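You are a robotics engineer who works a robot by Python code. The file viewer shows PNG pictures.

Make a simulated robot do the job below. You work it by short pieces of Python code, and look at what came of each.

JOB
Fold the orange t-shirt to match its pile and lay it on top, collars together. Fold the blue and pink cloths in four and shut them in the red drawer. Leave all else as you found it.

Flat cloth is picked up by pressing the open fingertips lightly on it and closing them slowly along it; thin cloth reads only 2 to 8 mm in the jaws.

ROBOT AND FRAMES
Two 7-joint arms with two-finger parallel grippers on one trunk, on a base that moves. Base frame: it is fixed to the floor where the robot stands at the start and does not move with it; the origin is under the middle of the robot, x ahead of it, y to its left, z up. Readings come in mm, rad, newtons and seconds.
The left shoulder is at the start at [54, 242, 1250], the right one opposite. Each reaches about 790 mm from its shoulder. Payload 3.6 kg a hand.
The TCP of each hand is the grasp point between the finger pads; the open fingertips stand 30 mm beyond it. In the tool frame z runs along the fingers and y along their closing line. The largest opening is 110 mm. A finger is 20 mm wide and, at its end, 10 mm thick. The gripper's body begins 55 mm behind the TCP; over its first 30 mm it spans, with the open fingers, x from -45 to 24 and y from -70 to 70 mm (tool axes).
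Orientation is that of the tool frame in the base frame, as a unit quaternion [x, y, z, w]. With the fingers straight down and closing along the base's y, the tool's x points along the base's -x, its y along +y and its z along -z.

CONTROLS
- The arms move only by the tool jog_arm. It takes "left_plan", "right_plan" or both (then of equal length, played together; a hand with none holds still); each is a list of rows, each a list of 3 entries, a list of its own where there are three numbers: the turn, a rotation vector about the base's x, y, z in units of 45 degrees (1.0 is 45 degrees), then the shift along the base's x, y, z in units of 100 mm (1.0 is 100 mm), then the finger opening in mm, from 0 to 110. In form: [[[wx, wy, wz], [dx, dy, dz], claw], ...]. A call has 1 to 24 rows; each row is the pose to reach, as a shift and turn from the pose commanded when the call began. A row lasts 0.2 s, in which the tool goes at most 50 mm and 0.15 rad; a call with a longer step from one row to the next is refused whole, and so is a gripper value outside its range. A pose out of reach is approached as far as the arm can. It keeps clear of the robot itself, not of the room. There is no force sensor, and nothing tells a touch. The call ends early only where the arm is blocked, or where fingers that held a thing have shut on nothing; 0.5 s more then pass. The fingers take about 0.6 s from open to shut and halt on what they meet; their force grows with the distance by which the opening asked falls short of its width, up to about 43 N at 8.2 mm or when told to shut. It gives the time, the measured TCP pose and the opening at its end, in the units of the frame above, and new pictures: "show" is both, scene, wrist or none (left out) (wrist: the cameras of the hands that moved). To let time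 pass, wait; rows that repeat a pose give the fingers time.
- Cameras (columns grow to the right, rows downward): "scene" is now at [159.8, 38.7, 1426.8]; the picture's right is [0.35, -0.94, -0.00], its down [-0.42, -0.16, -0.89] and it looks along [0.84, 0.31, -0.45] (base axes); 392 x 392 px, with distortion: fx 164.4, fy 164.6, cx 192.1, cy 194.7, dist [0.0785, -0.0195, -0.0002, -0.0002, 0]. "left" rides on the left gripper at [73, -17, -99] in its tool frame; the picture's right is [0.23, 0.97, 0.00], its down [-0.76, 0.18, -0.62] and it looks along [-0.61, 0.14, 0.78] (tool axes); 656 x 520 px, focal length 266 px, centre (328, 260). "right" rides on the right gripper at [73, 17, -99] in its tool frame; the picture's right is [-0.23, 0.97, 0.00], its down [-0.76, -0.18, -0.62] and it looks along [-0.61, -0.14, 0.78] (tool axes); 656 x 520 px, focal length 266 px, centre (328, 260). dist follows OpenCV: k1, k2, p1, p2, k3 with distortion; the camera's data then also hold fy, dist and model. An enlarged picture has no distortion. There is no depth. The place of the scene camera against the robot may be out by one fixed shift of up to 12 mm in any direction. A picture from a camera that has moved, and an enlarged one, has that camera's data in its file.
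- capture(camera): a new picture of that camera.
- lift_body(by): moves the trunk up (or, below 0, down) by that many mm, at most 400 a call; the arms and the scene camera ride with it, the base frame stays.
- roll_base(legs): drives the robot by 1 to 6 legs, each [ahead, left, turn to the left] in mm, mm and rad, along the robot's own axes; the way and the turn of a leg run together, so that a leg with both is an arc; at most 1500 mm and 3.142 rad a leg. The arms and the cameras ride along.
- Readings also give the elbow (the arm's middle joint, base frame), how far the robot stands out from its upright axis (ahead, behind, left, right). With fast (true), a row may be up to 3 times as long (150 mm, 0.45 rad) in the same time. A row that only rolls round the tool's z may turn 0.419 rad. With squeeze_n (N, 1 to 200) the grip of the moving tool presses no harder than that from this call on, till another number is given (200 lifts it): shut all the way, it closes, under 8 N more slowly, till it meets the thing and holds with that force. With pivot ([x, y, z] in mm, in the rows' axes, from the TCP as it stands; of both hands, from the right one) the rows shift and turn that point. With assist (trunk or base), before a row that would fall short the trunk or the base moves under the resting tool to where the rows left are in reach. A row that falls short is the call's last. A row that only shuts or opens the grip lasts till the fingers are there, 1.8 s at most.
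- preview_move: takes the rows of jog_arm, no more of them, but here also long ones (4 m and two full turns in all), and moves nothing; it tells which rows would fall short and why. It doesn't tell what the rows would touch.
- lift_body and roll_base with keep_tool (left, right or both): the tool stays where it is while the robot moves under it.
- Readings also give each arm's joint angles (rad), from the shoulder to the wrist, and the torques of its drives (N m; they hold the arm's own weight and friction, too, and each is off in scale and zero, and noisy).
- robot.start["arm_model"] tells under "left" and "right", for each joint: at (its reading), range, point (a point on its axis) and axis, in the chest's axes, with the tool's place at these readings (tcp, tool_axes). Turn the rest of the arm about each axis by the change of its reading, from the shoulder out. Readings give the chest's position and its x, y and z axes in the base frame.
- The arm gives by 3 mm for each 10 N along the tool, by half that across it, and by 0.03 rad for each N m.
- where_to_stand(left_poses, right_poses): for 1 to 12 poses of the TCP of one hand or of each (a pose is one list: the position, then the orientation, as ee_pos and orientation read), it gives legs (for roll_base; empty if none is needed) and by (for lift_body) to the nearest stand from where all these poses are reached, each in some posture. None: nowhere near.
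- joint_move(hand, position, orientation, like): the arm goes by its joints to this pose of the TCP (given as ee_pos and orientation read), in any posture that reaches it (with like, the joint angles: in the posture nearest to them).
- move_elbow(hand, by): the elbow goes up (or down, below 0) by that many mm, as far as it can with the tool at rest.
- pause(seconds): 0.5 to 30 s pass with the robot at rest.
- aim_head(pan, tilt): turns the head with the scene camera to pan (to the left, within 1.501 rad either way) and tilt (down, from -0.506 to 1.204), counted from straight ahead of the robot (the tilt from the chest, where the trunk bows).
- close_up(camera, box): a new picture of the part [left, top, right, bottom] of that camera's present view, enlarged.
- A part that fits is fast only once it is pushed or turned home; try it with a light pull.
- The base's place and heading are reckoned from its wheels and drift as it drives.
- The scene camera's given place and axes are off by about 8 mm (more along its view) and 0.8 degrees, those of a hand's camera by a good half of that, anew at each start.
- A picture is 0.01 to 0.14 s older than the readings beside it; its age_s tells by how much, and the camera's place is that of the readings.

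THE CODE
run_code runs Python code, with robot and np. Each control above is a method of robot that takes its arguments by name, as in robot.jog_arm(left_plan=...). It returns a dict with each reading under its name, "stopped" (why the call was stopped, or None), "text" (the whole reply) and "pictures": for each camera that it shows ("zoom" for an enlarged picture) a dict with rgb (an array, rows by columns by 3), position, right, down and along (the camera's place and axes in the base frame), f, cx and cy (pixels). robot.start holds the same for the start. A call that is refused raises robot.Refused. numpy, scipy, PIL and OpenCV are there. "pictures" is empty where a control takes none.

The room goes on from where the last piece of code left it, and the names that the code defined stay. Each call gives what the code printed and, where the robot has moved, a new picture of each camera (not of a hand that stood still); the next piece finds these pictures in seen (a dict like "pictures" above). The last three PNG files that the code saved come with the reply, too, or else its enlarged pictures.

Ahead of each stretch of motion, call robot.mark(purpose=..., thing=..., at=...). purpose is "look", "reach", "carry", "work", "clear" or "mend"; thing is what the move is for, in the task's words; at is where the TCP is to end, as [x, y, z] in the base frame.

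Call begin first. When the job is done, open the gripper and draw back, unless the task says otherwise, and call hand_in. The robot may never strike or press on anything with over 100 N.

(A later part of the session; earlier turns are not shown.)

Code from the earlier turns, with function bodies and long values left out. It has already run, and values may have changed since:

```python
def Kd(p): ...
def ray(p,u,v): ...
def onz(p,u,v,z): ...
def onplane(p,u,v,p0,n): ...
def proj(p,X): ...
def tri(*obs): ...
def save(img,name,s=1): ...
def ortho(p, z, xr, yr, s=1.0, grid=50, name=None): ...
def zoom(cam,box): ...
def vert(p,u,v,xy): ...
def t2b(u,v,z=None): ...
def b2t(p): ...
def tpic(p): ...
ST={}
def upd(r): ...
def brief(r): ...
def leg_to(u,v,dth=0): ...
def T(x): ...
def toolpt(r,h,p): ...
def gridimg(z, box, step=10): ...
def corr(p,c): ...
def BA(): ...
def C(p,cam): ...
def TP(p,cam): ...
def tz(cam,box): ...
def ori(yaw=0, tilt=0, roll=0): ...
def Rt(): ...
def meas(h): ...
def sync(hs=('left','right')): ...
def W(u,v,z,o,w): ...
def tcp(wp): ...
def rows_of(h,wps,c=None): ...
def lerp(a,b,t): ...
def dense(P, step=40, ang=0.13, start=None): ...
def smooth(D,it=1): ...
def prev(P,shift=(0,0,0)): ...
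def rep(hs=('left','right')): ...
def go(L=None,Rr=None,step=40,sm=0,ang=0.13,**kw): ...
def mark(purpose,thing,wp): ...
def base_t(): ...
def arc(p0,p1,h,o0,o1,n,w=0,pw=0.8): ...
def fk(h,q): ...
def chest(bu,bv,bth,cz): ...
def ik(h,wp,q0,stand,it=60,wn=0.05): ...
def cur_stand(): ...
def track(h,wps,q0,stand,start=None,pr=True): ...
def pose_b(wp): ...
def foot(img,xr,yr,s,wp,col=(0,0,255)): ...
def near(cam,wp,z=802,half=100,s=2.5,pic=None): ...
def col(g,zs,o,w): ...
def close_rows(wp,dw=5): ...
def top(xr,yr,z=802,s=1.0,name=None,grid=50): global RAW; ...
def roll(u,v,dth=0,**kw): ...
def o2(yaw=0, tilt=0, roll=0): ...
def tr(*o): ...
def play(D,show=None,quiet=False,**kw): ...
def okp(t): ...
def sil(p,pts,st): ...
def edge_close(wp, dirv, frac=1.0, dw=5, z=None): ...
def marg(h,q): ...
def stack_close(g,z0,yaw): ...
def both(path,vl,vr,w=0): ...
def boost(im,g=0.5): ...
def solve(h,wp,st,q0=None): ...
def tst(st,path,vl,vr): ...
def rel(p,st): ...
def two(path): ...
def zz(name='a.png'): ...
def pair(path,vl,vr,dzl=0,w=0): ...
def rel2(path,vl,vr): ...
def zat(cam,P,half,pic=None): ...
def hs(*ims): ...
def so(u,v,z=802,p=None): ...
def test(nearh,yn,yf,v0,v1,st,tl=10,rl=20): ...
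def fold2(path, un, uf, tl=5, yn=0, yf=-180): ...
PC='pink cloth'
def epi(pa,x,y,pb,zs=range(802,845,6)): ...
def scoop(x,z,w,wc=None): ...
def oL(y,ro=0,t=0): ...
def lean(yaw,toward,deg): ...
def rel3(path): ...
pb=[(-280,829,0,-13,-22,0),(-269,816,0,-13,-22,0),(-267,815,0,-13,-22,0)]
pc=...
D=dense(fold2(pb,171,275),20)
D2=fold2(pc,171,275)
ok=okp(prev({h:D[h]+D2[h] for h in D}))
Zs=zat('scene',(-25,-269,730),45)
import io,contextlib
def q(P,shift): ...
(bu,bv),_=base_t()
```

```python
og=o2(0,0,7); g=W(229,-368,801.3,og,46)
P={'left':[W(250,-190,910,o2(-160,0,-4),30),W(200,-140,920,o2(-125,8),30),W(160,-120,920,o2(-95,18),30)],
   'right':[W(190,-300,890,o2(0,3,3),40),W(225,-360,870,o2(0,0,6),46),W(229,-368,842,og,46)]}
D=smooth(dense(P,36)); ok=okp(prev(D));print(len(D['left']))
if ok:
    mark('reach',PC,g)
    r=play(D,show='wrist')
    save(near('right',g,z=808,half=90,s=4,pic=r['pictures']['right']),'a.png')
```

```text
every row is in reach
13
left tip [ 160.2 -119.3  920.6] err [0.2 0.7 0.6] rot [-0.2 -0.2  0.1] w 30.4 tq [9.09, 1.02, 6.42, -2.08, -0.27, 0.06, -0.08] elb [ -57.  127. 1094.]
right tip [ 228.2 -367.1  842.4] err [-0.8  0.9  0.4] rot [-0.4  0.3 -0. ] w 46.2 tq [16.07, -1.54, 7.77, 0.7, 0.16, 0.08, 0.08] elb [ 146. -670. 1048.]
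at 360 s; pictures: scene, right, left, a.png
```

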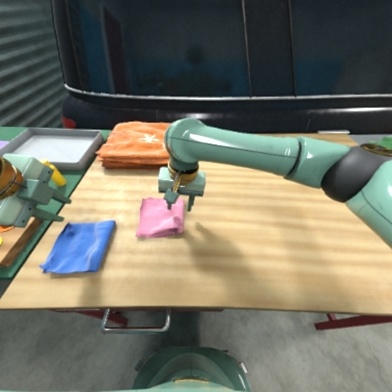

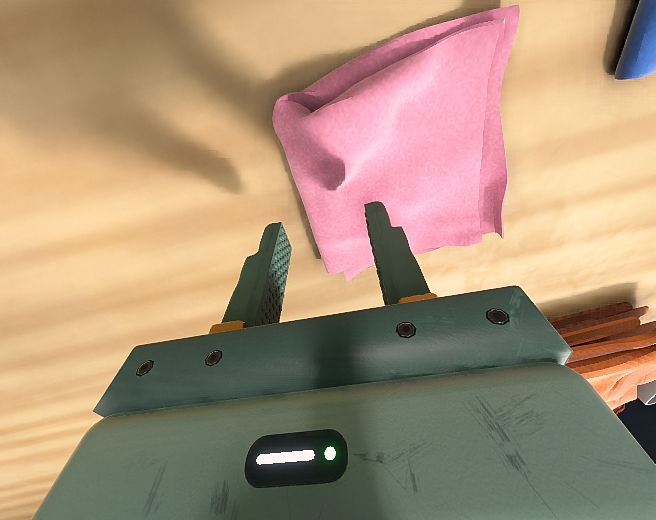

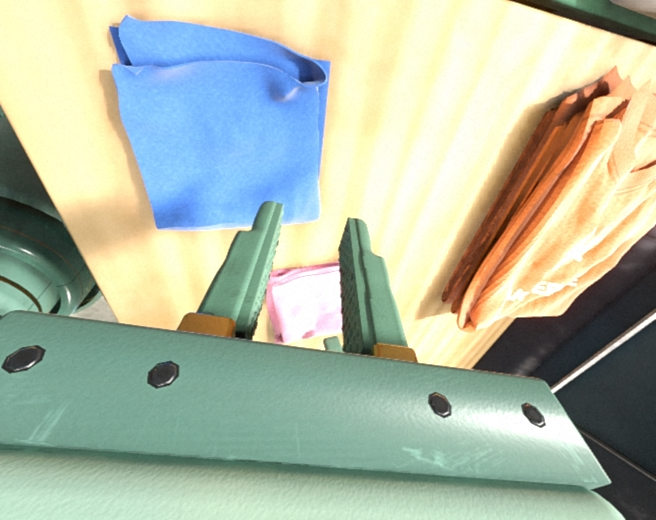

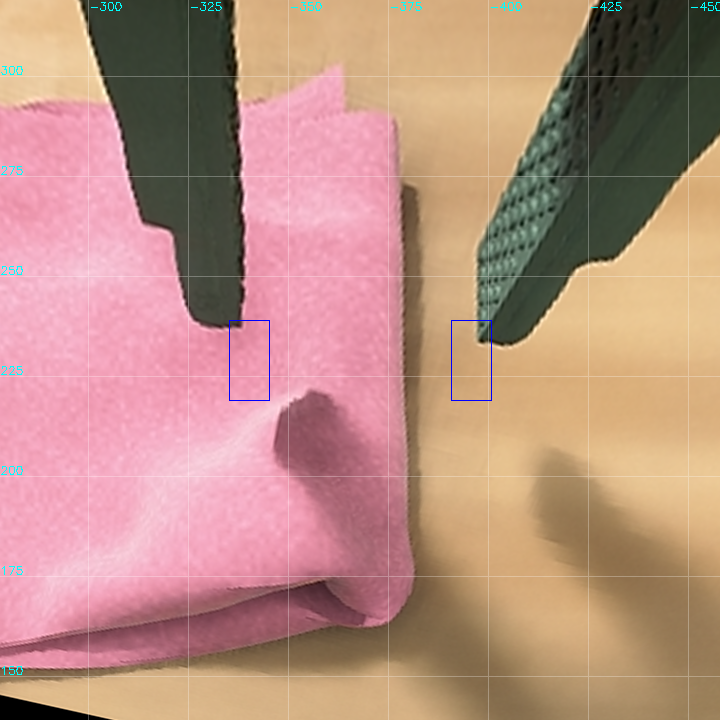

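```python
g=W(225,-364,801.6,og,49)
Rr=[W(226,-365,822,og,49),W(225,-364,809,og,49),g,g]
r=play({'right':Rr})
Rr=edge_close(g,(0,1,0),1.0,5)
# keep the outer finger on the table while the jaws shut
Rr=[(w[0]+np.array([0,0,-min(1.5,0.3*i)]),w[1],w[2]) for i,w in enumerate(Rr)]
p=Rr[-1][0]
Rr+=[W(225,p[1]+3,816,og,0),W(225,p[1]+14,842,o2(0,0,4),0)]
mark('carry',PC,W(-100,-400,712,o2(0,0,10),0))
r=play({'right':Rr},show='wrist')
b=zat('right',Rr[-1][0],110); c=zat('scene',(225,-315,820),33)
save(hs(b['rgb'],c['rgb']),'a.png',1.5)
```

```text
right tip [ 224.5 -362.6  805.2] err [-0.5  1.4  3.6] rot [-0.4 -0.3 -0.1] w 49.2 tq [13.08, -1.8, 5.02, 0.48, 0.39, 0.19, 0.02] elb [ 142. -666. 1020.]
right tip [ 224.5 -326.2  843. ] err [-0.5  1.3  1. ] rot [-0.2  0.1  0.1] w 3.0 tq [14.86, -0.46, 7.89, 0.94, -0.02, 0.17, 0.03] elb [ 147. -620. 1054.]
at 364 s; pictures: scene, right, a.png
```

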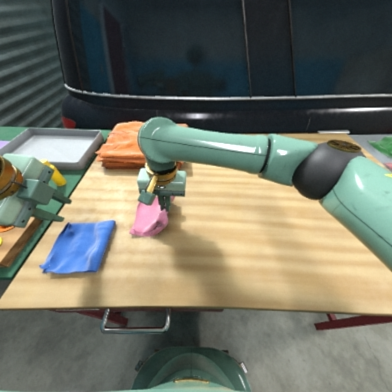

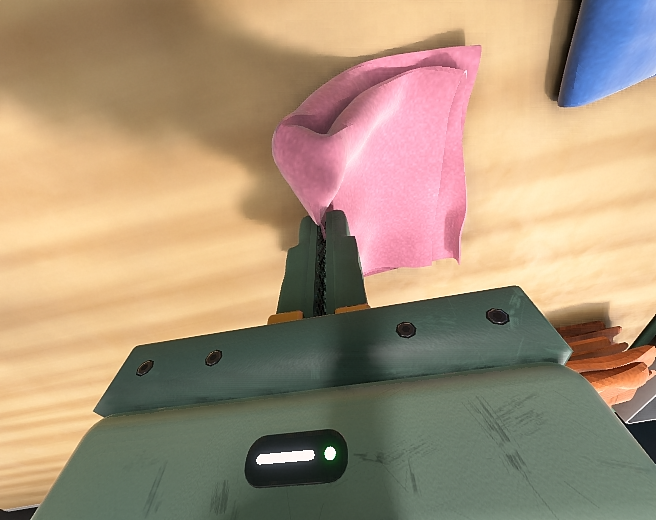

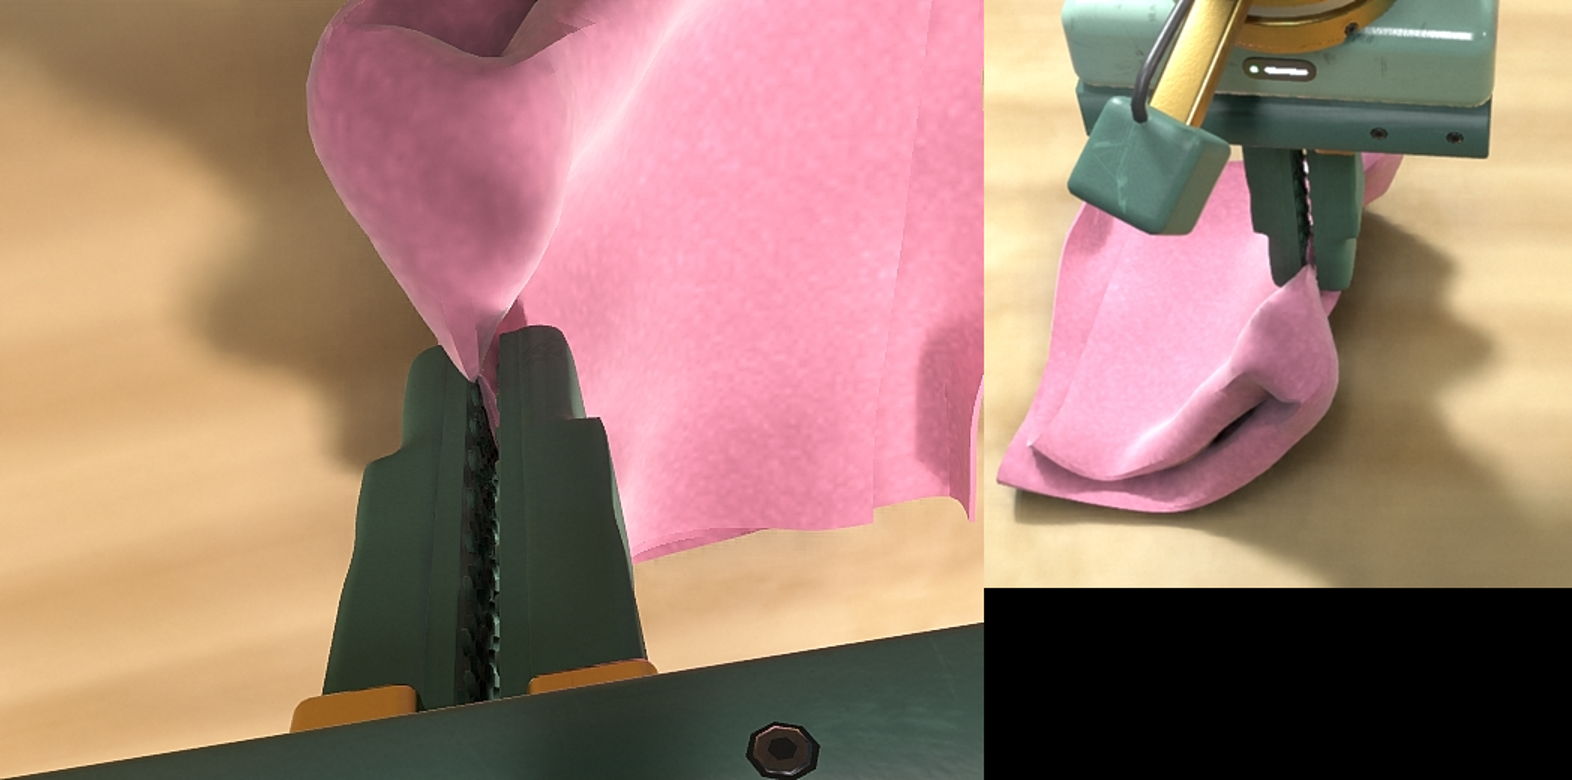

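```python
a=zat('left',(240,-310,820),55); b=tz('right',[290,190,360,260]); c=zat('scene',(250,-340,830),20)
save(hs(a['rgb'],b['rgb'],c['rgb']),'a.png',1.15)
```

```text
at 364 s; pictures: a.png
```

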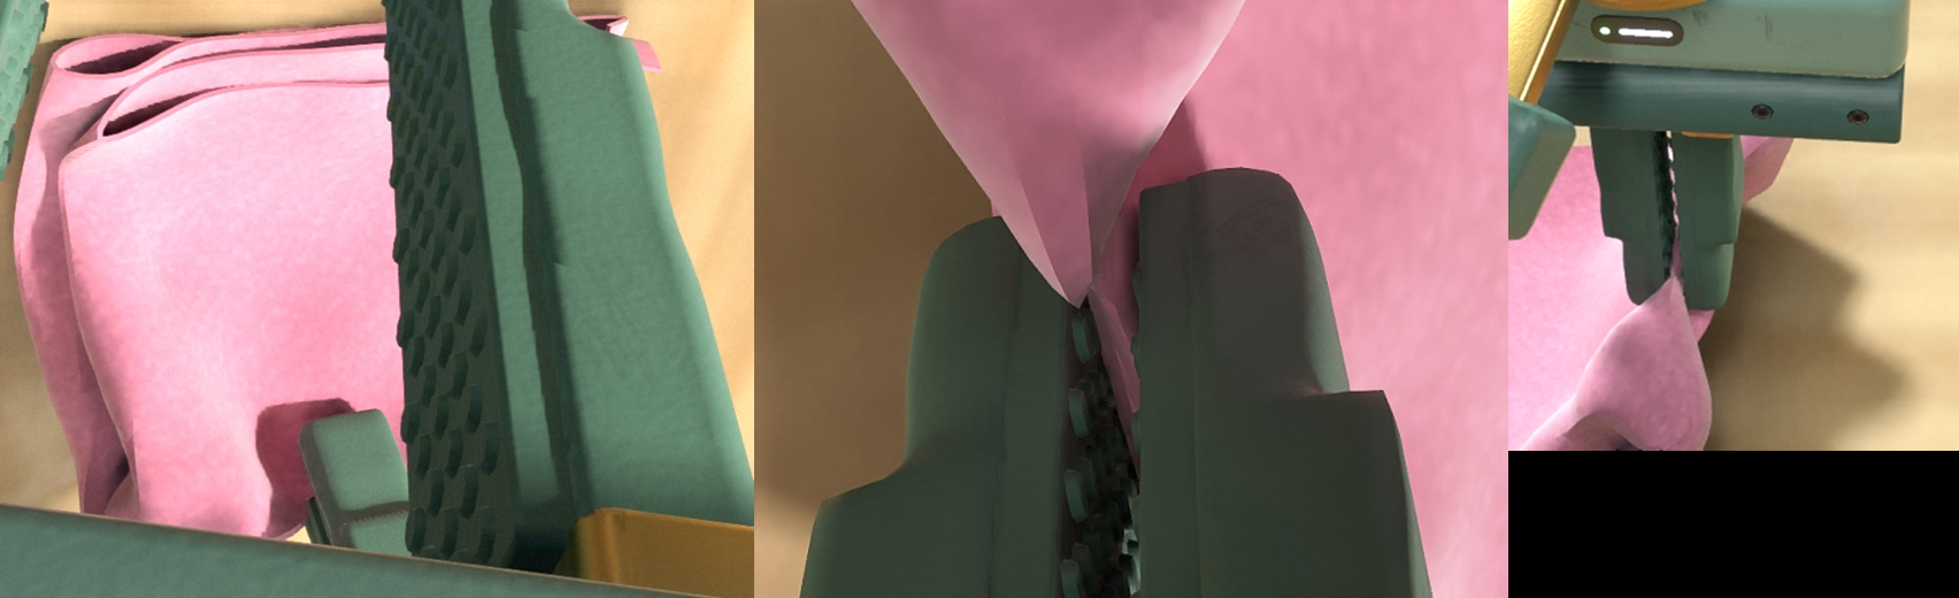

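```python
pr=TP(seen['right'],'right')
print(np.round(onz(pr,481,45,803)),np.round(onz(pr,459,262,815)))
vl=onz(pr,481,45,803)[1]
o3=o2(0,0,3); vt=vl-130
mark('mend',PC,W(225,vt+8,801,o3,49))
Rr=[W(225,(vt-326)/2,828,o2(0,0,6),0),W(225,vt,812,o2(0,0,8),0),W(225,vt-2,812,o2(0,0,8),16),W(225,vt-2,818,o2(0,0,7),30),W(225,vt+2,834,o2(0,0,4),46),W(225,vt+8,840,o3,50)]
r=play({'right':Rr},show='wrist')
g=W(225,vt+8,801,o3,50)
save(near('right',g,z=806,half=100,s=3.5,pic=r['pictures']['right']),'a.png')
```

```text
[ 162. -225.  803.] [ 300. -233.  815.]
right tip [ 223.9 -346.7  840.8] err [-1.1  0.6  0.8] rot [-0.2 -0.1  0.2] w 50.1 tq [14.97, -0.83, 7.76, 0.74, 0.03, 0.04, 0.02] elb [ 148. -637. 1056.]
at 366 s; pictures: scene, right, a.png
```

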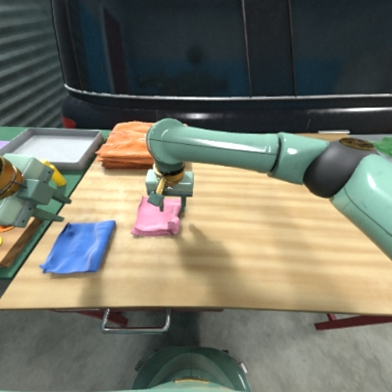

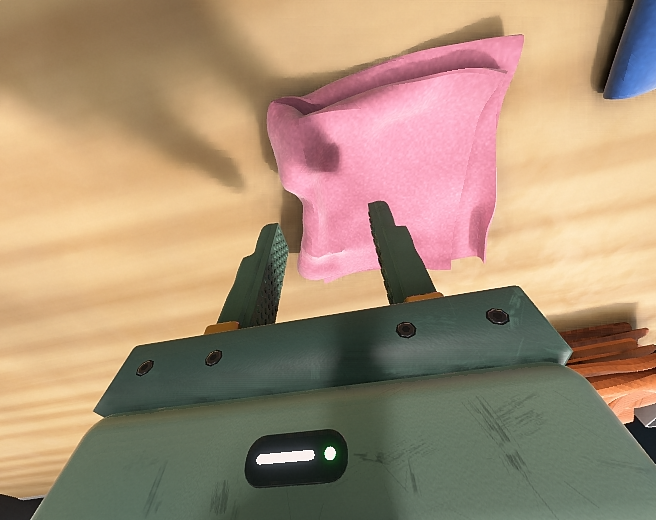

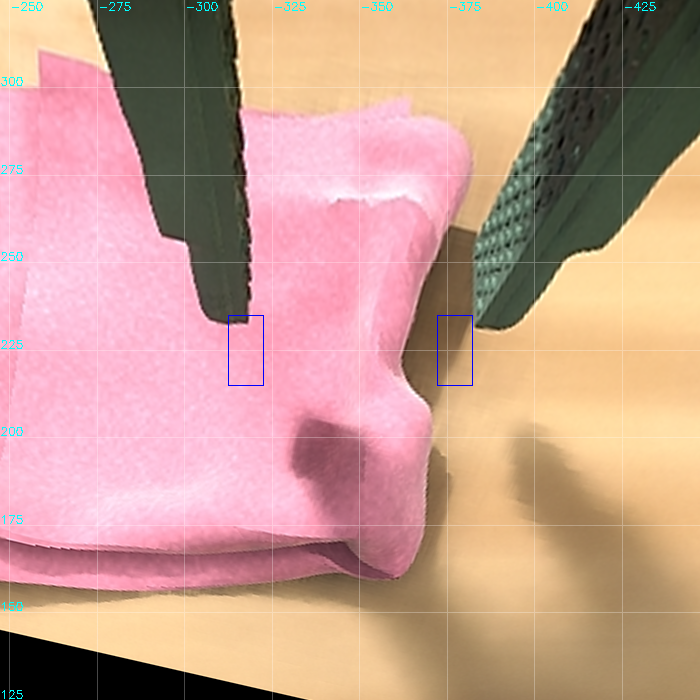

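```python
og=o2(0,0,2); g=W(227,-350.5,800.3,og,56)
Rr=[W(227,-350.5,822,og,56),W(227,-350.5,808,og,56),g,g]
r=play({'right':Rr})
Rr=edge_close(g,(0,1,0),1.0,5)
r=play({'right':Rr[:5]},show='wrist')
b=zat('right',g[0],110); c=zat('scene',(225,-315,820),33)
save(hs(b['rgb'],c['rgb']),'a.png',1.5)
```

```text
right tip [ 226.3 -349.2  803. ] err [-0.7  1.3  2.7] rot [ 0.1 -0.1  0.2] w 56.1 tq [12.33, -0.78, 5.79, 1.04, 0.05, -0.03, -0.05] elb [ 143. -636. 1030.]
right tip [ 226.4 -337.9  803.9] err [-0.6  0.1  3.6] rot [-0.2 -0.2  0.3] w 30.6 tq [12.81, -2.52, 5.26, 0.34, 0.1, 0.26, 0.07] elb [ 143. -622. 1031.]
at 368 s; pictures: scene, right, a.png
```

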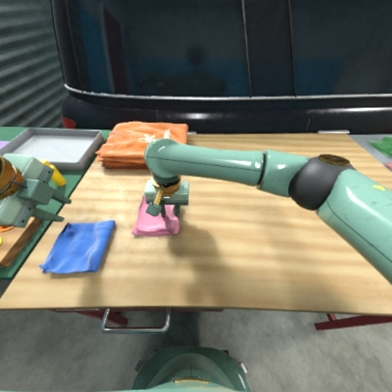

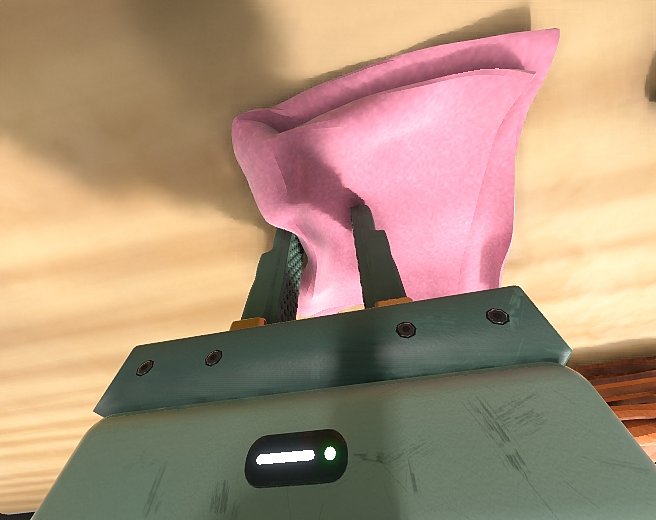

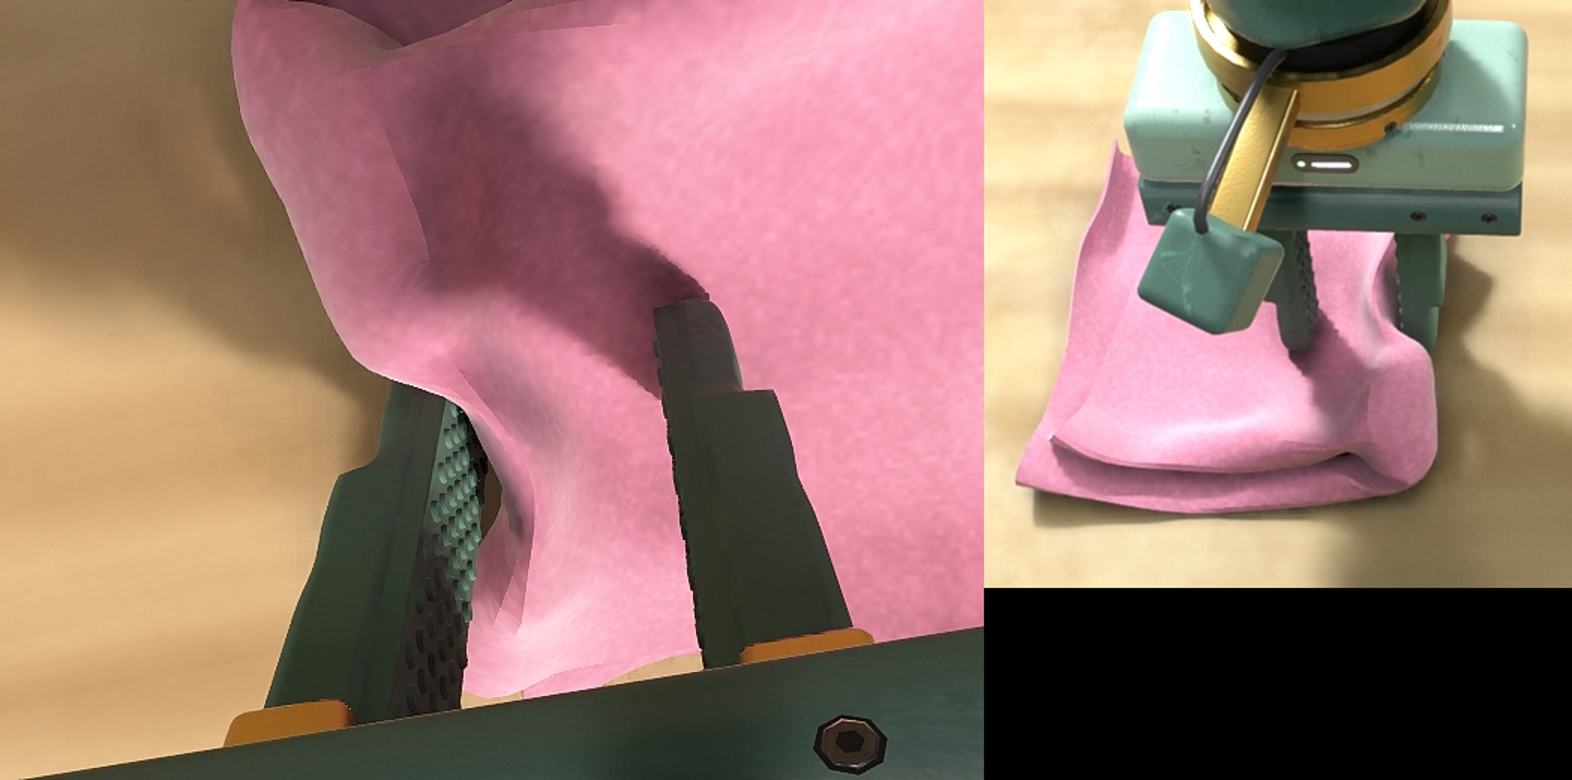

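```python
R2=[(w[0]+np.array([0,0,0.5]),w[1],w[2]) for w in Rr[5:]]
p=R2[-1][0]
R2+=[W(227,p[1]+2,816,og,0),W(227,p[1]+10,840,o2(0,0,0),0)]
mark('carry',PC,W(-100,-400,712,o2(0,0,10),0))
r=play({'right':R2},show='wrist')
b=zat('right',R2[-1][0],110); c=zat('scene',(225,-305,830),33)
save(hs(b['rgb'],c['rgb']),'a.png',1.5)
```

```text
right tip [ 226.1 -313.5  840.1] err [-0.9  1.   0.1] rot [-0.1  0.1 -0.1] w 3.7 tq [14.68, -1.28, 7.65, 1.24, 0.01, 0.11, -0.03] elb [ 143. -591. 1060.]
at 371 s; pictures: scene, right, a.png
```

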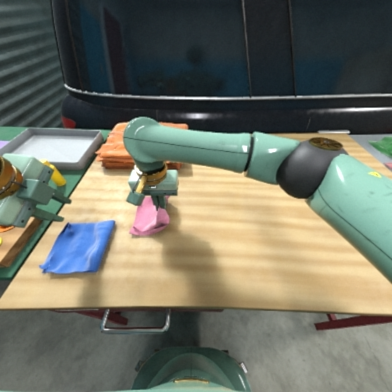

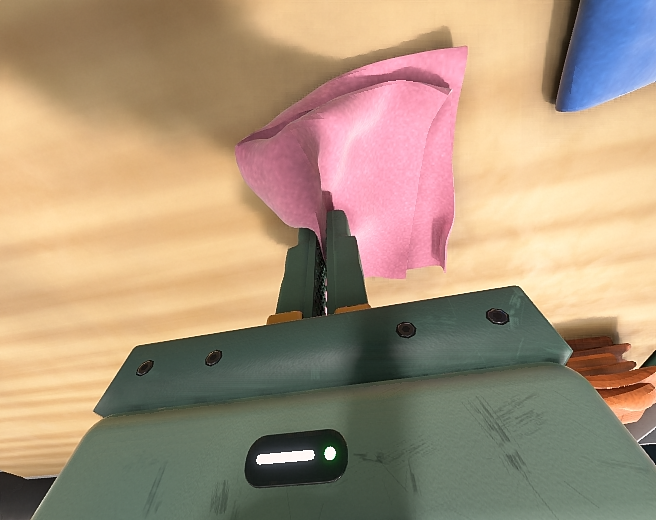

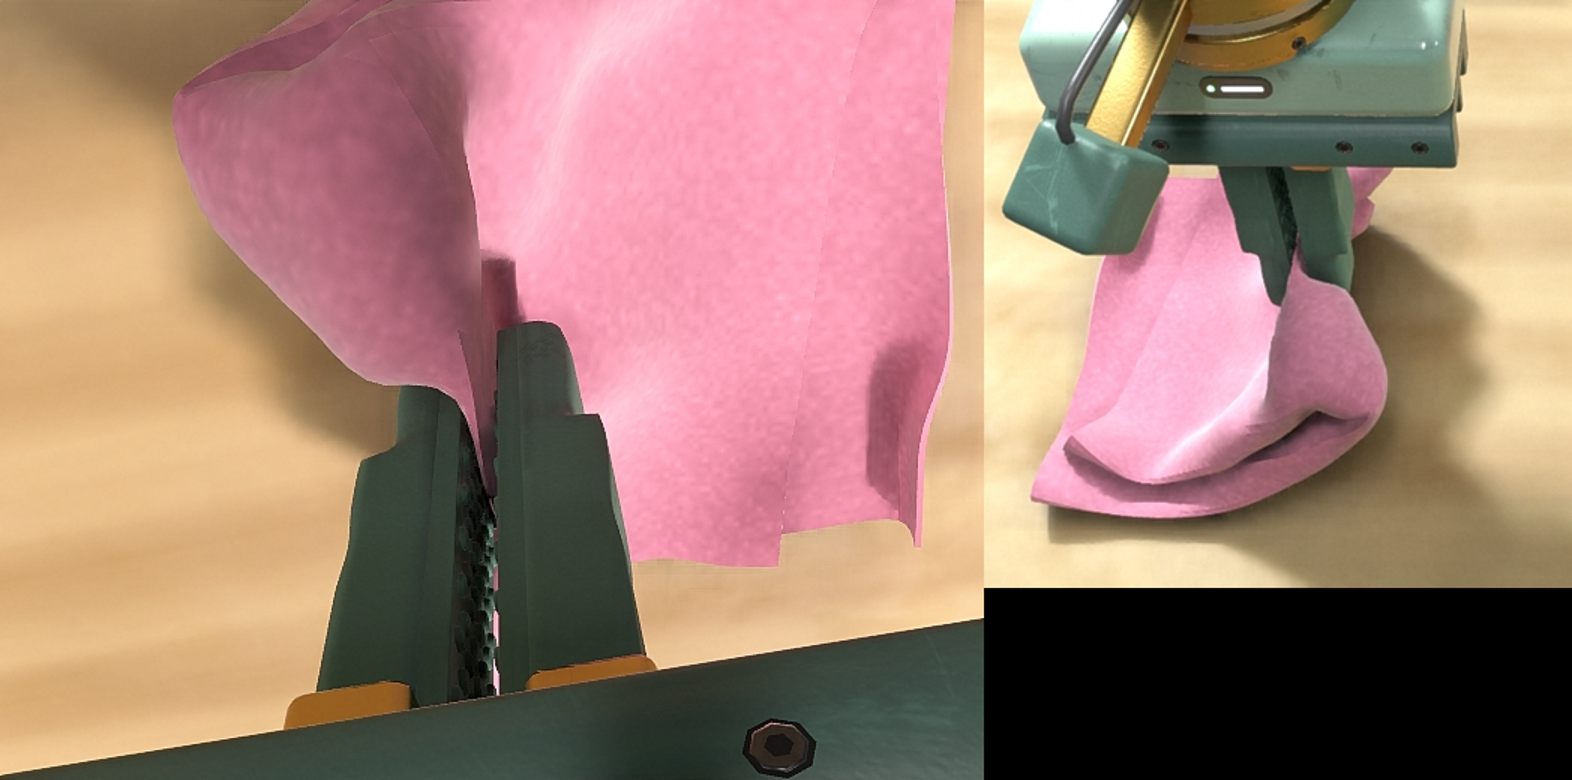

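```python
D=smooth(dense({'right':[W(227,-305,870,o2(0),0),W(225,-312,915,o2(0),0),W(215,-345,955,o2(0),0),W(205,-385,965,o2(0),0)]},20))
ok=okp(prev(D))
if ok:
    r=play(D)
    mark('reach','red drawer',W(-20,-255,722,oL(-90,-15,70),30))
    r=roll(-465,-405); rep()
    c=zat('scene',(0,-380,900),45); d_=zat('scene',(-25,-269,730),40)
    save(hs(c['rgb'],d_['rgb']),'a.png',2.2)
```

```text
every row is in reach
right tip [ 204.3 -384.   965.5] err [-0.7  1.   0.5] rot [-0.1  0.   0.1] w 3.7 tq [15.3, 0.38, 7.72, -1.64, 0.16, -0.09, 0.08] elb [ 147. -665. 1149.]
base (array([-462.7, -401.3]), -0.005) None
left tip [ -37.2 -111.9  920.8] err [0. 0. 0.] rot [0. 0. 0.] w 30.4 tq [9.43, 0.25, 5.9, -1.62, -0.45, 0.06, -0.15] elb [-252.  136. 1094.]
right tip [   6.6 -376.6  966.2] err [0. 0. 0.] rot [0. 0. 0.] w 3.7 tq [14.67, 0.04, 7.56, -0.97, 0.04, 0.07, 0.01] elb [ -51. -657. 1149.]
at 375 s; pictures: scene, right, left, a.png
```

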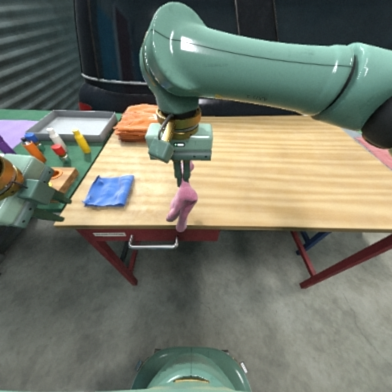

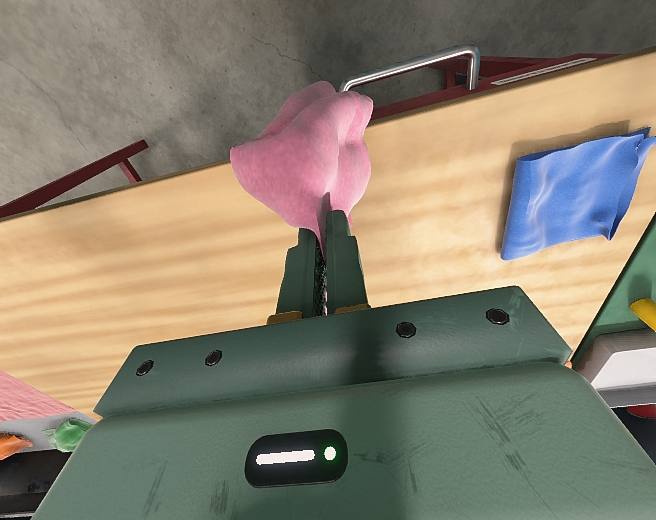

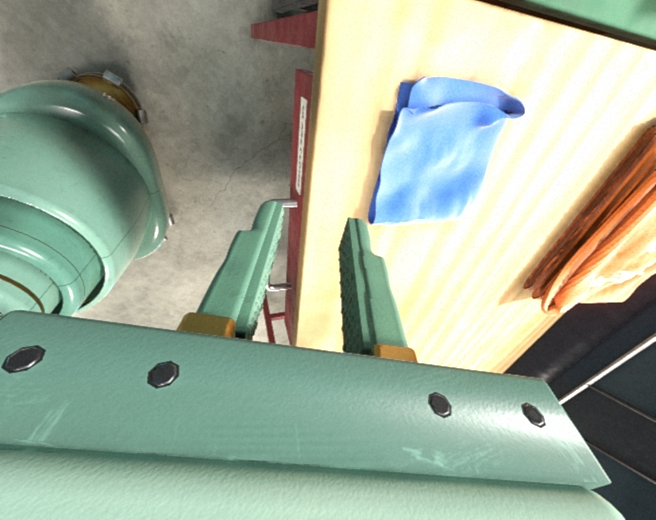

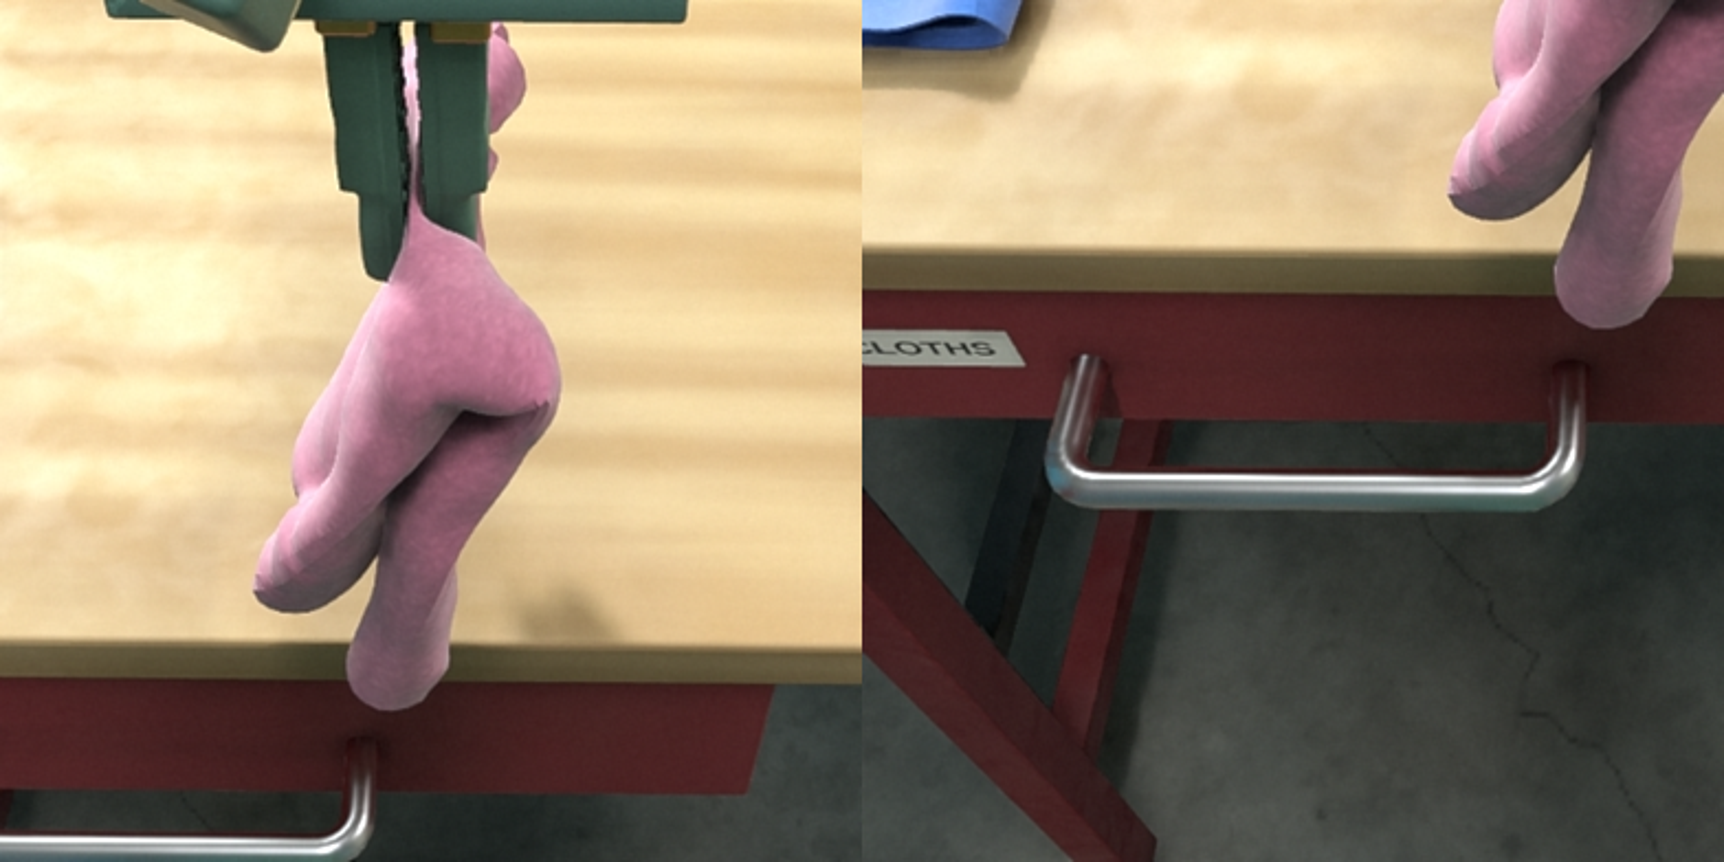

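```python
Zr=tz('right',[335,20,505,120]); Zl=tz('left',[230,170,330,320])
save(hs(Zr['rgb'],Zl['rgb']),'a.png',1.4)
def line_uz(*obs):
    A=[];bb=[]
    for p,x,y in obs:
        o,w=ray(p,x,y); nrm=np.array([w[2],-w[0]]);nrm/=np.linalg.norm(nrm);A.append(nrm);bb.append(nrm@[o[0],o[2]])
    s,res,_,_=np.linalg.lstsq(np.array(A),np.array(bb),rcond=None);print(s.round(1),(np.array(A)@s-bb).round(1));return s
bar=line_uz((d_,(1300-862)/2.2,490/2.2),(Zs,520/2.5,574/2.5))
print([np.round(onz(d_,(x-862)/2.2,y/2.2,bar[1]),1) for x,y in [(1065,470),(1568,470),(1088,365),(1571,372),(1300,470),(1300,511)]])
```

```text
[-35.5 722. ] [-0.  0.]
[array([ -30.1, -201.2,  722. ]), array([ -28.4, -350.3,  722. ]), array([   4. , -199.6,  722. ]), array([   3.4, -348.9,  722. ]), array([ -29.3, -270.8,  722. ]), array([ -41.9, -273. ,  722. ])]
at 376 s; pictures: a.png
```

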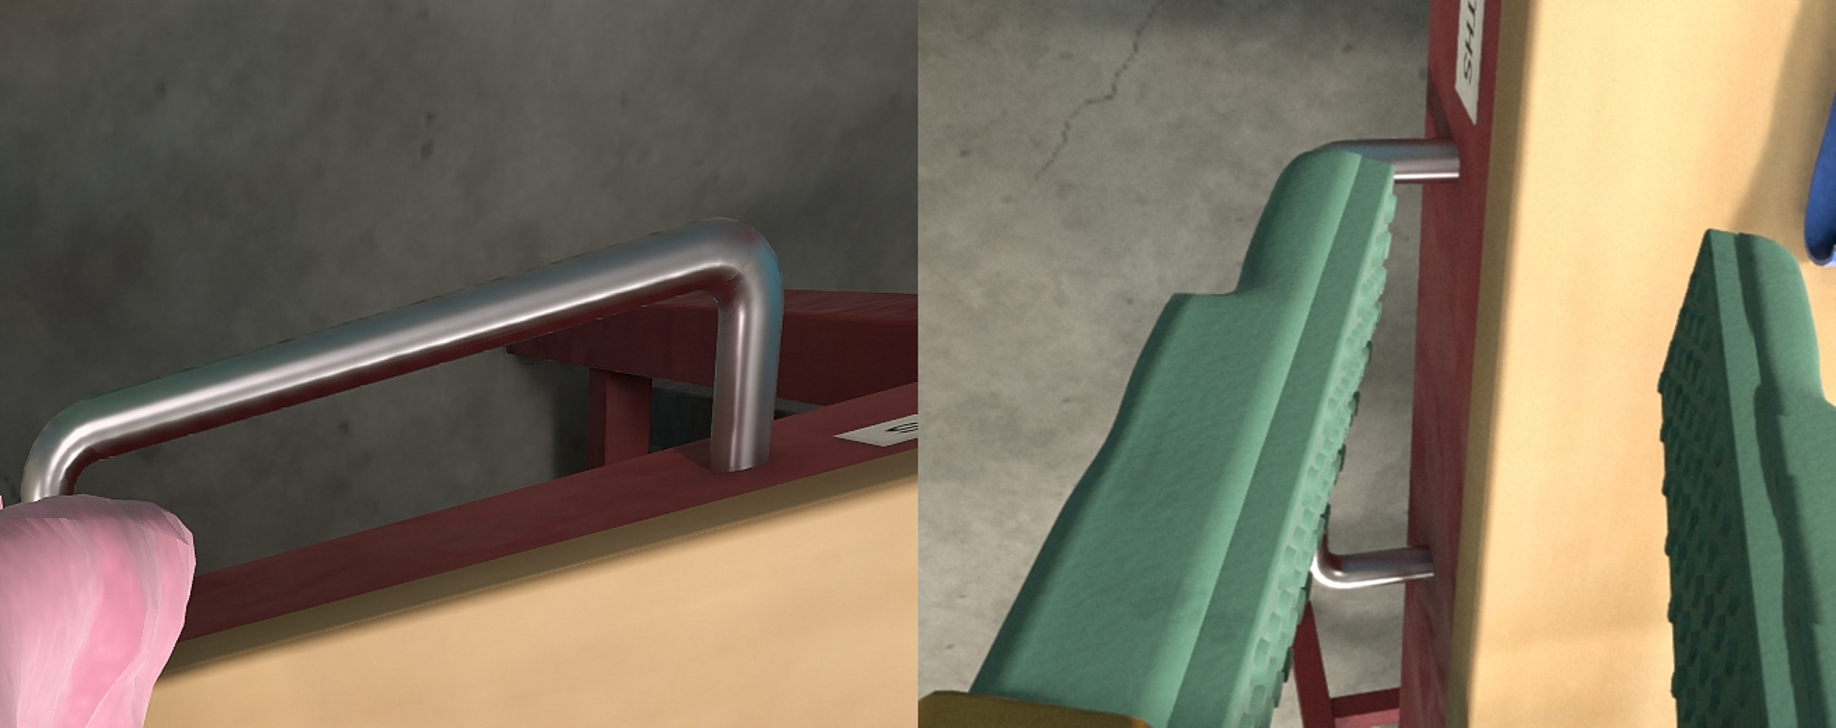

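```python
bar=line_uz((d_,(1300-862)/2.2,490/2.2),(Zs,520/2.5,574/2.5),(Zr,400/1.4,332/1.4))
tr((d_,(1088-862)/2.2,358/2.2),(Zr,742/1.4,467/1.4),(Zl,(1458-918)/1.4,160/1.4))
tr((d_,(1571-862)/2.2,365/2.2),(Zl,(1432-918)/1.4,562/1.4))
for tau,ro,vg in ((70,0,-245),(70,-10,-255),(70,-15,-262),(65,-20,-265),(75,-15,-265)):
    o=oL(-90,ro,tau);f=o.apply([0,0,1]);B=np.array([bar[0],vg,bar[1]]);tip=B+f*17
    P={'left':[W(-85,-170,850,oL(-90,ro*0.5,45),36),(tip-f*60,o,36),(tip,o,36),(tip-[100,0,0],o,0),(tip-[190,0,0],o,0),(tip-[190,0,0]-f*30,o,30)]}
    print(tau,ro,vg,q(P,(0,0,0))[:170])
```

```text
[-37.  725.1] [ 0.1  1.4 -1.5]
[   2.7 -200.8  728.1] [0.7, 0.6, 0.2]
[   3.2 -349.4  727.5] [0.3, 0.3]
70 0 -245 left hand would fall short: row 1, 2, 3, 4, 5, 6 (row 1: joint 4 at its end (1 is at the shoulder); short by 103.0 mm and 0.436 rad; another posture of the arm reaches th
70 -10 -255 left hand would fall short: row 1, 2, 3, 4, 5, 6 (row 1: joint 4 at its end (1 is at the shoulder); short by 101.0 mm and 0.436 rad; another posture of the arm reaches th
70 -15 -262 left hand would fall short: row 1, 2, 3, 4, 5, 6 (row 1: joint 4 at its end (1 is at the shoulder); short by 100.0 mm and 0.436 rad; another posture of the arm reaches th
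65 -20 -265 left hand would fall short: row 1, 2, 3, 4, 5, 6 (row 1: joint 4 at its end (1 is at the shoulder); short by 99.0 mm and 0.454 rad; another posture of the arm reaches the
75 -15 -265 left hand would fall short: row 1, 2, 3, 4, 5, 6 (row 1: joint 4 at its end (1 is at the shoulder); short by 100.0 mm and 0.436 rad; another posture of the arm reaches th
at 376 s; pictures: scene
```

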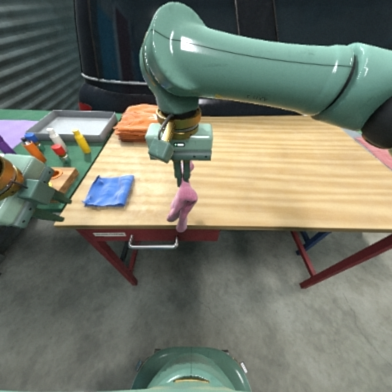

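```python
bar=np.array([-36.5,726.3])
for tau,ro,vg in ((70,0,-245),(70,-10,-260),(70,-15,-268),(65,-20,-270),(75,-15,-270),(80,-20,-272)):
    o=oL(-90,ro,tau);f=o.apply([0,0,1]);B=np.array([bar[0],vg,bar[1]]);tip=B+f*17
    P={'left':[W(-75,-140,860,oL(-92,0,14),36),W(-92,-185,780,oL(-90,ro*0.4,24),36),W(-92,-220,742,oL(-90,ro*0.7,45),36),(tip-f*55,o,36),(tip,o,36),(tip-[100,0,0],o,0),(tip-[190,0,0],o,0),(tip-[190,0,0]-f*30,o,30)]}
    print(tau,ro,vg,q(P,(0,0,0))[:170])
    out=track('left',P['left'],ST['left_joint angles'],cur_stand(),pr=False);print([(marg('left',x[0]),x[3].round()) for x in out[4:7:2]])
```

```text
70 0 -245 left hand would fall short: row 1, 2, 3, 4, 5, 6, 7, 8 (row 1: joint 4 at its end (1 is at the shoulder); short by 29.0 mm and 0.035 rad; another posture of the arm reach
[((0.04, 3), array([-93., -58., 971.])), ((0.03, 6), array([-269.,   -1.,  844.]))]
70 -10 -260 left hand would fall short: row 1, 2, 3, 4, 5, 6, 7, 8 (row 1: joint 4 at its end (1 is at the shoulder); short by 29.0 mm and 0.035 rad; another posture of the arm reach
[((0.08, 3), array([-110.,  -23.,  968.])), ((0.14, 3), array([-234.,   -7.,  856.]))]
70 -15 -268 left hand would fall short: row 1, 2, 3, 4, 5, 6, 7, 8 (row 1: joint 4 at its end (1 is at the shoulder); short by 29.0 mm and 0.035 rad; another posture of the arm reach
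[((0.11, 3), array([-119.,   -8.,  968.])), ((0.12, 3), array([-230.,    0.,  863.]))]
65 -20 -270 left hand would fall short: row 1, 2, 3, 4, 5, 6, 7, 8 (row 1: joint 4 at its end (1 is at the shoulder); short by 29.0 mm and 0.035 rad; another posture of the arm reach
[((0.13, 3), array([-126.,   14.,  983.])), ((0.09, 3), array([-224.,   18.,  880.]))]
75 -15 -270 left hand would fall short: row 1, 2, 3, 4, 5, 6, 7, 8 (row 1: joint 4 at its end (1 is at the shoulder); short by 29.0 mm and 0.035 rad; another posture of the arm reach
[((0.12, 3), array([-125.,  -12.,  954.])), ((0.13, 3), array([-237.,   -4.,  856.]))]
80 -20 -272 left hand would fall short: row 1, 2, 3, 4, 5, 6, 7, 8 (row 1: joint 4 at its end (1 is at the shoulder); short by 29.0 mm and 0.035 rad; another posture of the arm reach
[((0.15, 3), array([-140.,    3.,  945.])), ((0.13, 3), array([-241.,    6.,  861.]))]
at 376 s; pictures: scene
```

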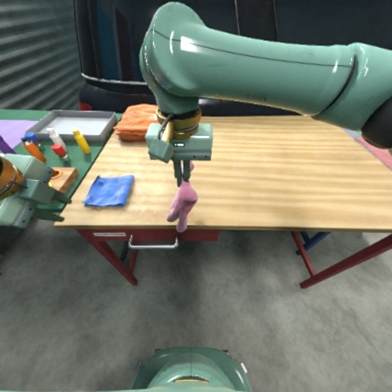

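```python
for tau,ro,vg in ((70,-10,-260),(70,-15,-268),(65,-20,-270),(75,-15,-270),(80,-20,-272)):
    o=oL(-90,ro,tau);f=o.apply([0,0,1]);B=np.array([bar[0],vg,bar[1]]);tip=B+f*17
    P={'left':[W(-58,-145,865,oL(-92,-3,6),36),W(-80,-195,785,oL(-90,ro*0.5,15),36),W(-84,-230,735,oL(-90,ro*0.8,38),36),(tip-f*55,o,36),(tip,o,36),(tip-[100,0,0],o,0),(tip-[190,0,0],o,0),(tip-[190,0,0]-f*30,o,30)]}
    print(tau,ro,vg,q(P,(0,0,0))[:170])
```

```text
70 -10 -260 left hand would fall short: row 3, 4, 5 (row 3: joint 4 at its end (1 is at the shoulder); short by 62.0 mm and 0.367 rad; another posture of the arm reaches the last pos
70 -15 -268 left hand would fall short: row 3, 4, 5 (row 3: joint 4 at its end (1 is at the shoulder); short by 62.0 mm and 0.384 rad; another posture of the arm reaches the last pos
65 -20 -270 left hand would fall short: row 3, 4, 5 (row 3: joint 4 at its end (1 is at the shoulder); short by 59.0 mm and 0.384 rad; another posture of the arm reaches the last pos
75 -15 -270 left hand would fall short: row 3, 4, 5 (row 3: joint 4 at its end (1 is at the shoulder); short by 62.0 mm and 0.384 rad; another posture of the arm reaches the last pos
80 -20 -272 left hand would fall short: row 3, 4, 5 (row 3: joint 4 at its end (1 is at the shoulder); short by 59.0 mm and 0.384 rad; another posture of the arm reaches the last pos
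at 376 s; pictures: scene
```

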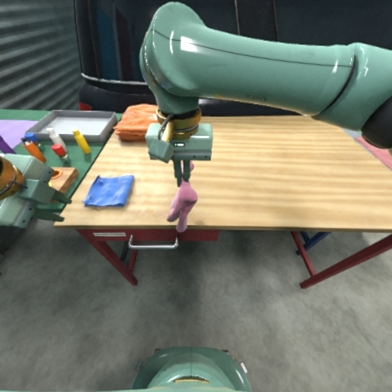

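```python
oH=oL(-90,-20,72);fH=oH.apply([0,0,1]);B=np.array([bar[0],-272,bar[1]]);tipH=B+fH*17
P={'left':[W(-56,-150,865,oL(-92,-10,8),36),W(-80,-200,785,oL(-90,-26,15),36),W(-84,-235,732,oL(-90,-38,38),36),W(-82,-250,728,oL(-90,-31,56),36),(tipH-fH*50,oH,36)]}
t=prev({'left':P['left']+[(tipH,oH,36),(tipH-[100,0,0],oH,0),(tipH-[195,0,0],oH,0),(tipH-[195,0,0]-fH*30,oH,30)]})
D=smooth(dense(P,40));print(len(D['left']))
if okp(t) and okp(prev(D)):
    mark('reach','red drawer',(tipH,oH,36))
    r=play(D,show='wrist')
    Zl=zat('left',B,90); d2=zat('scene',B,40)
    save(hs(Zl['rgb'],d2['rgb']),'a.png',1.6)
```

```text
every row is in reach
15
every row is in reach
left tip [ -65.8 -260.9  735.8] err [ 0.2 -0.1 -0.1] rot [-0.2 -0.2  0.1] w 36.3 tq [3.23, 4.5, 3.18, 4.69, -0.8, -0.41, -0.02] elb [-361.   72.  887.]
at 379 s; pictures: scene, left, a.png
```

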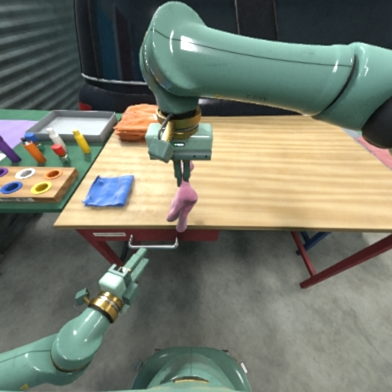

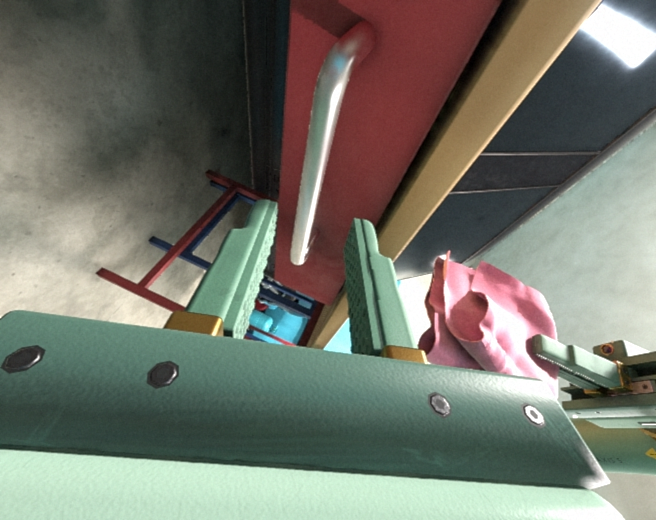

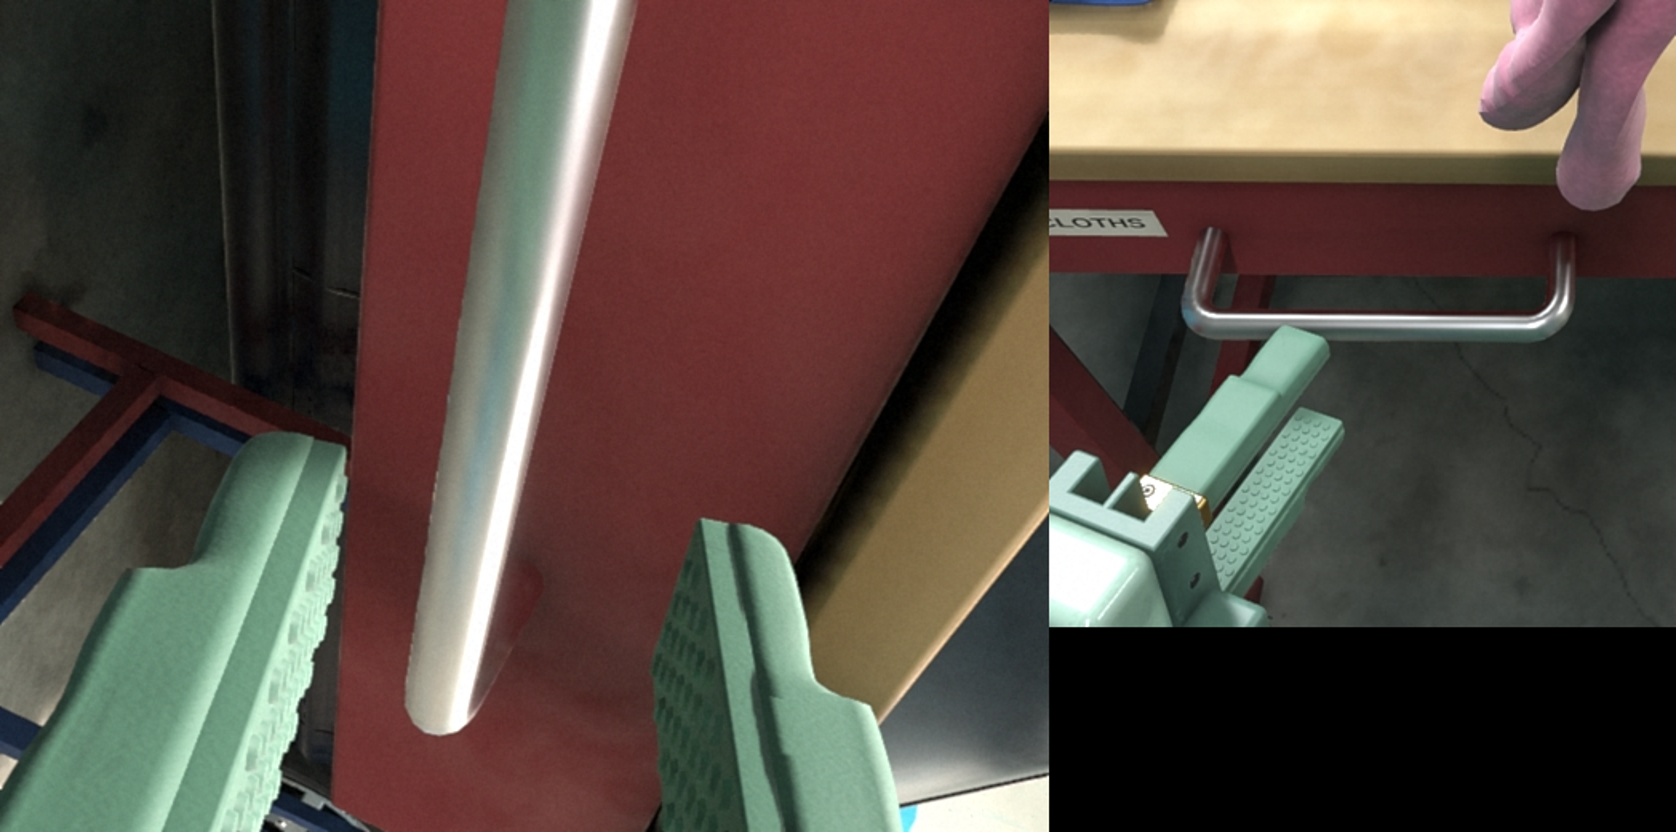

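```python
b2=line_uz((Zl,495/1.6,420/1.6),(Zr,400/1.4,332/1.4),(d_,(1300-862)/2.2,490/2.2))
B=np.array([b2[0],-272,b2[1]]);tipH=B+fH*18
L=[(tipH-fH*25,oH,34),(tipH-fH*8,oH,32),(tipH,oH,30),(tipH,oH,20),(tipH,oH,0),(tipH,oH,0)]
r=play({'left':L})
mark('work','red drawer',(tipH-[195,0,0],oH,0))
r=play({'left':[(tipH-[x,0,0],oH,0) for x in (4,10,17,25)]},show='wrist')
d2=zat('scene',B,50); save(d2['rgb'],'a.png',1.6)
```

```text
[-37.3 723. ] [-0.4 -1.   1.2]
left tip [ -21.  -278.1  717.3] err [ 0.2  0.1 -0.5] rot [-0.4 -0.   0.2] w 11.5 tq [6.63, 3.08, 4.17, 5.5, -1.14, -0.42, -0.17] elb [-339.   47.  863.]
left tip [ -39.8 -278.   717.3] err [ 6.4  0.2 -0.5] rot [-0.5 -0.3  0.4] w 11.5 tq [1.61, 3.76, -0.17, 5.87, -0.67, 0.1, -0.35] elb [-347.   50.  866.]
at 382 s; pictures: scene, left, a.png
```

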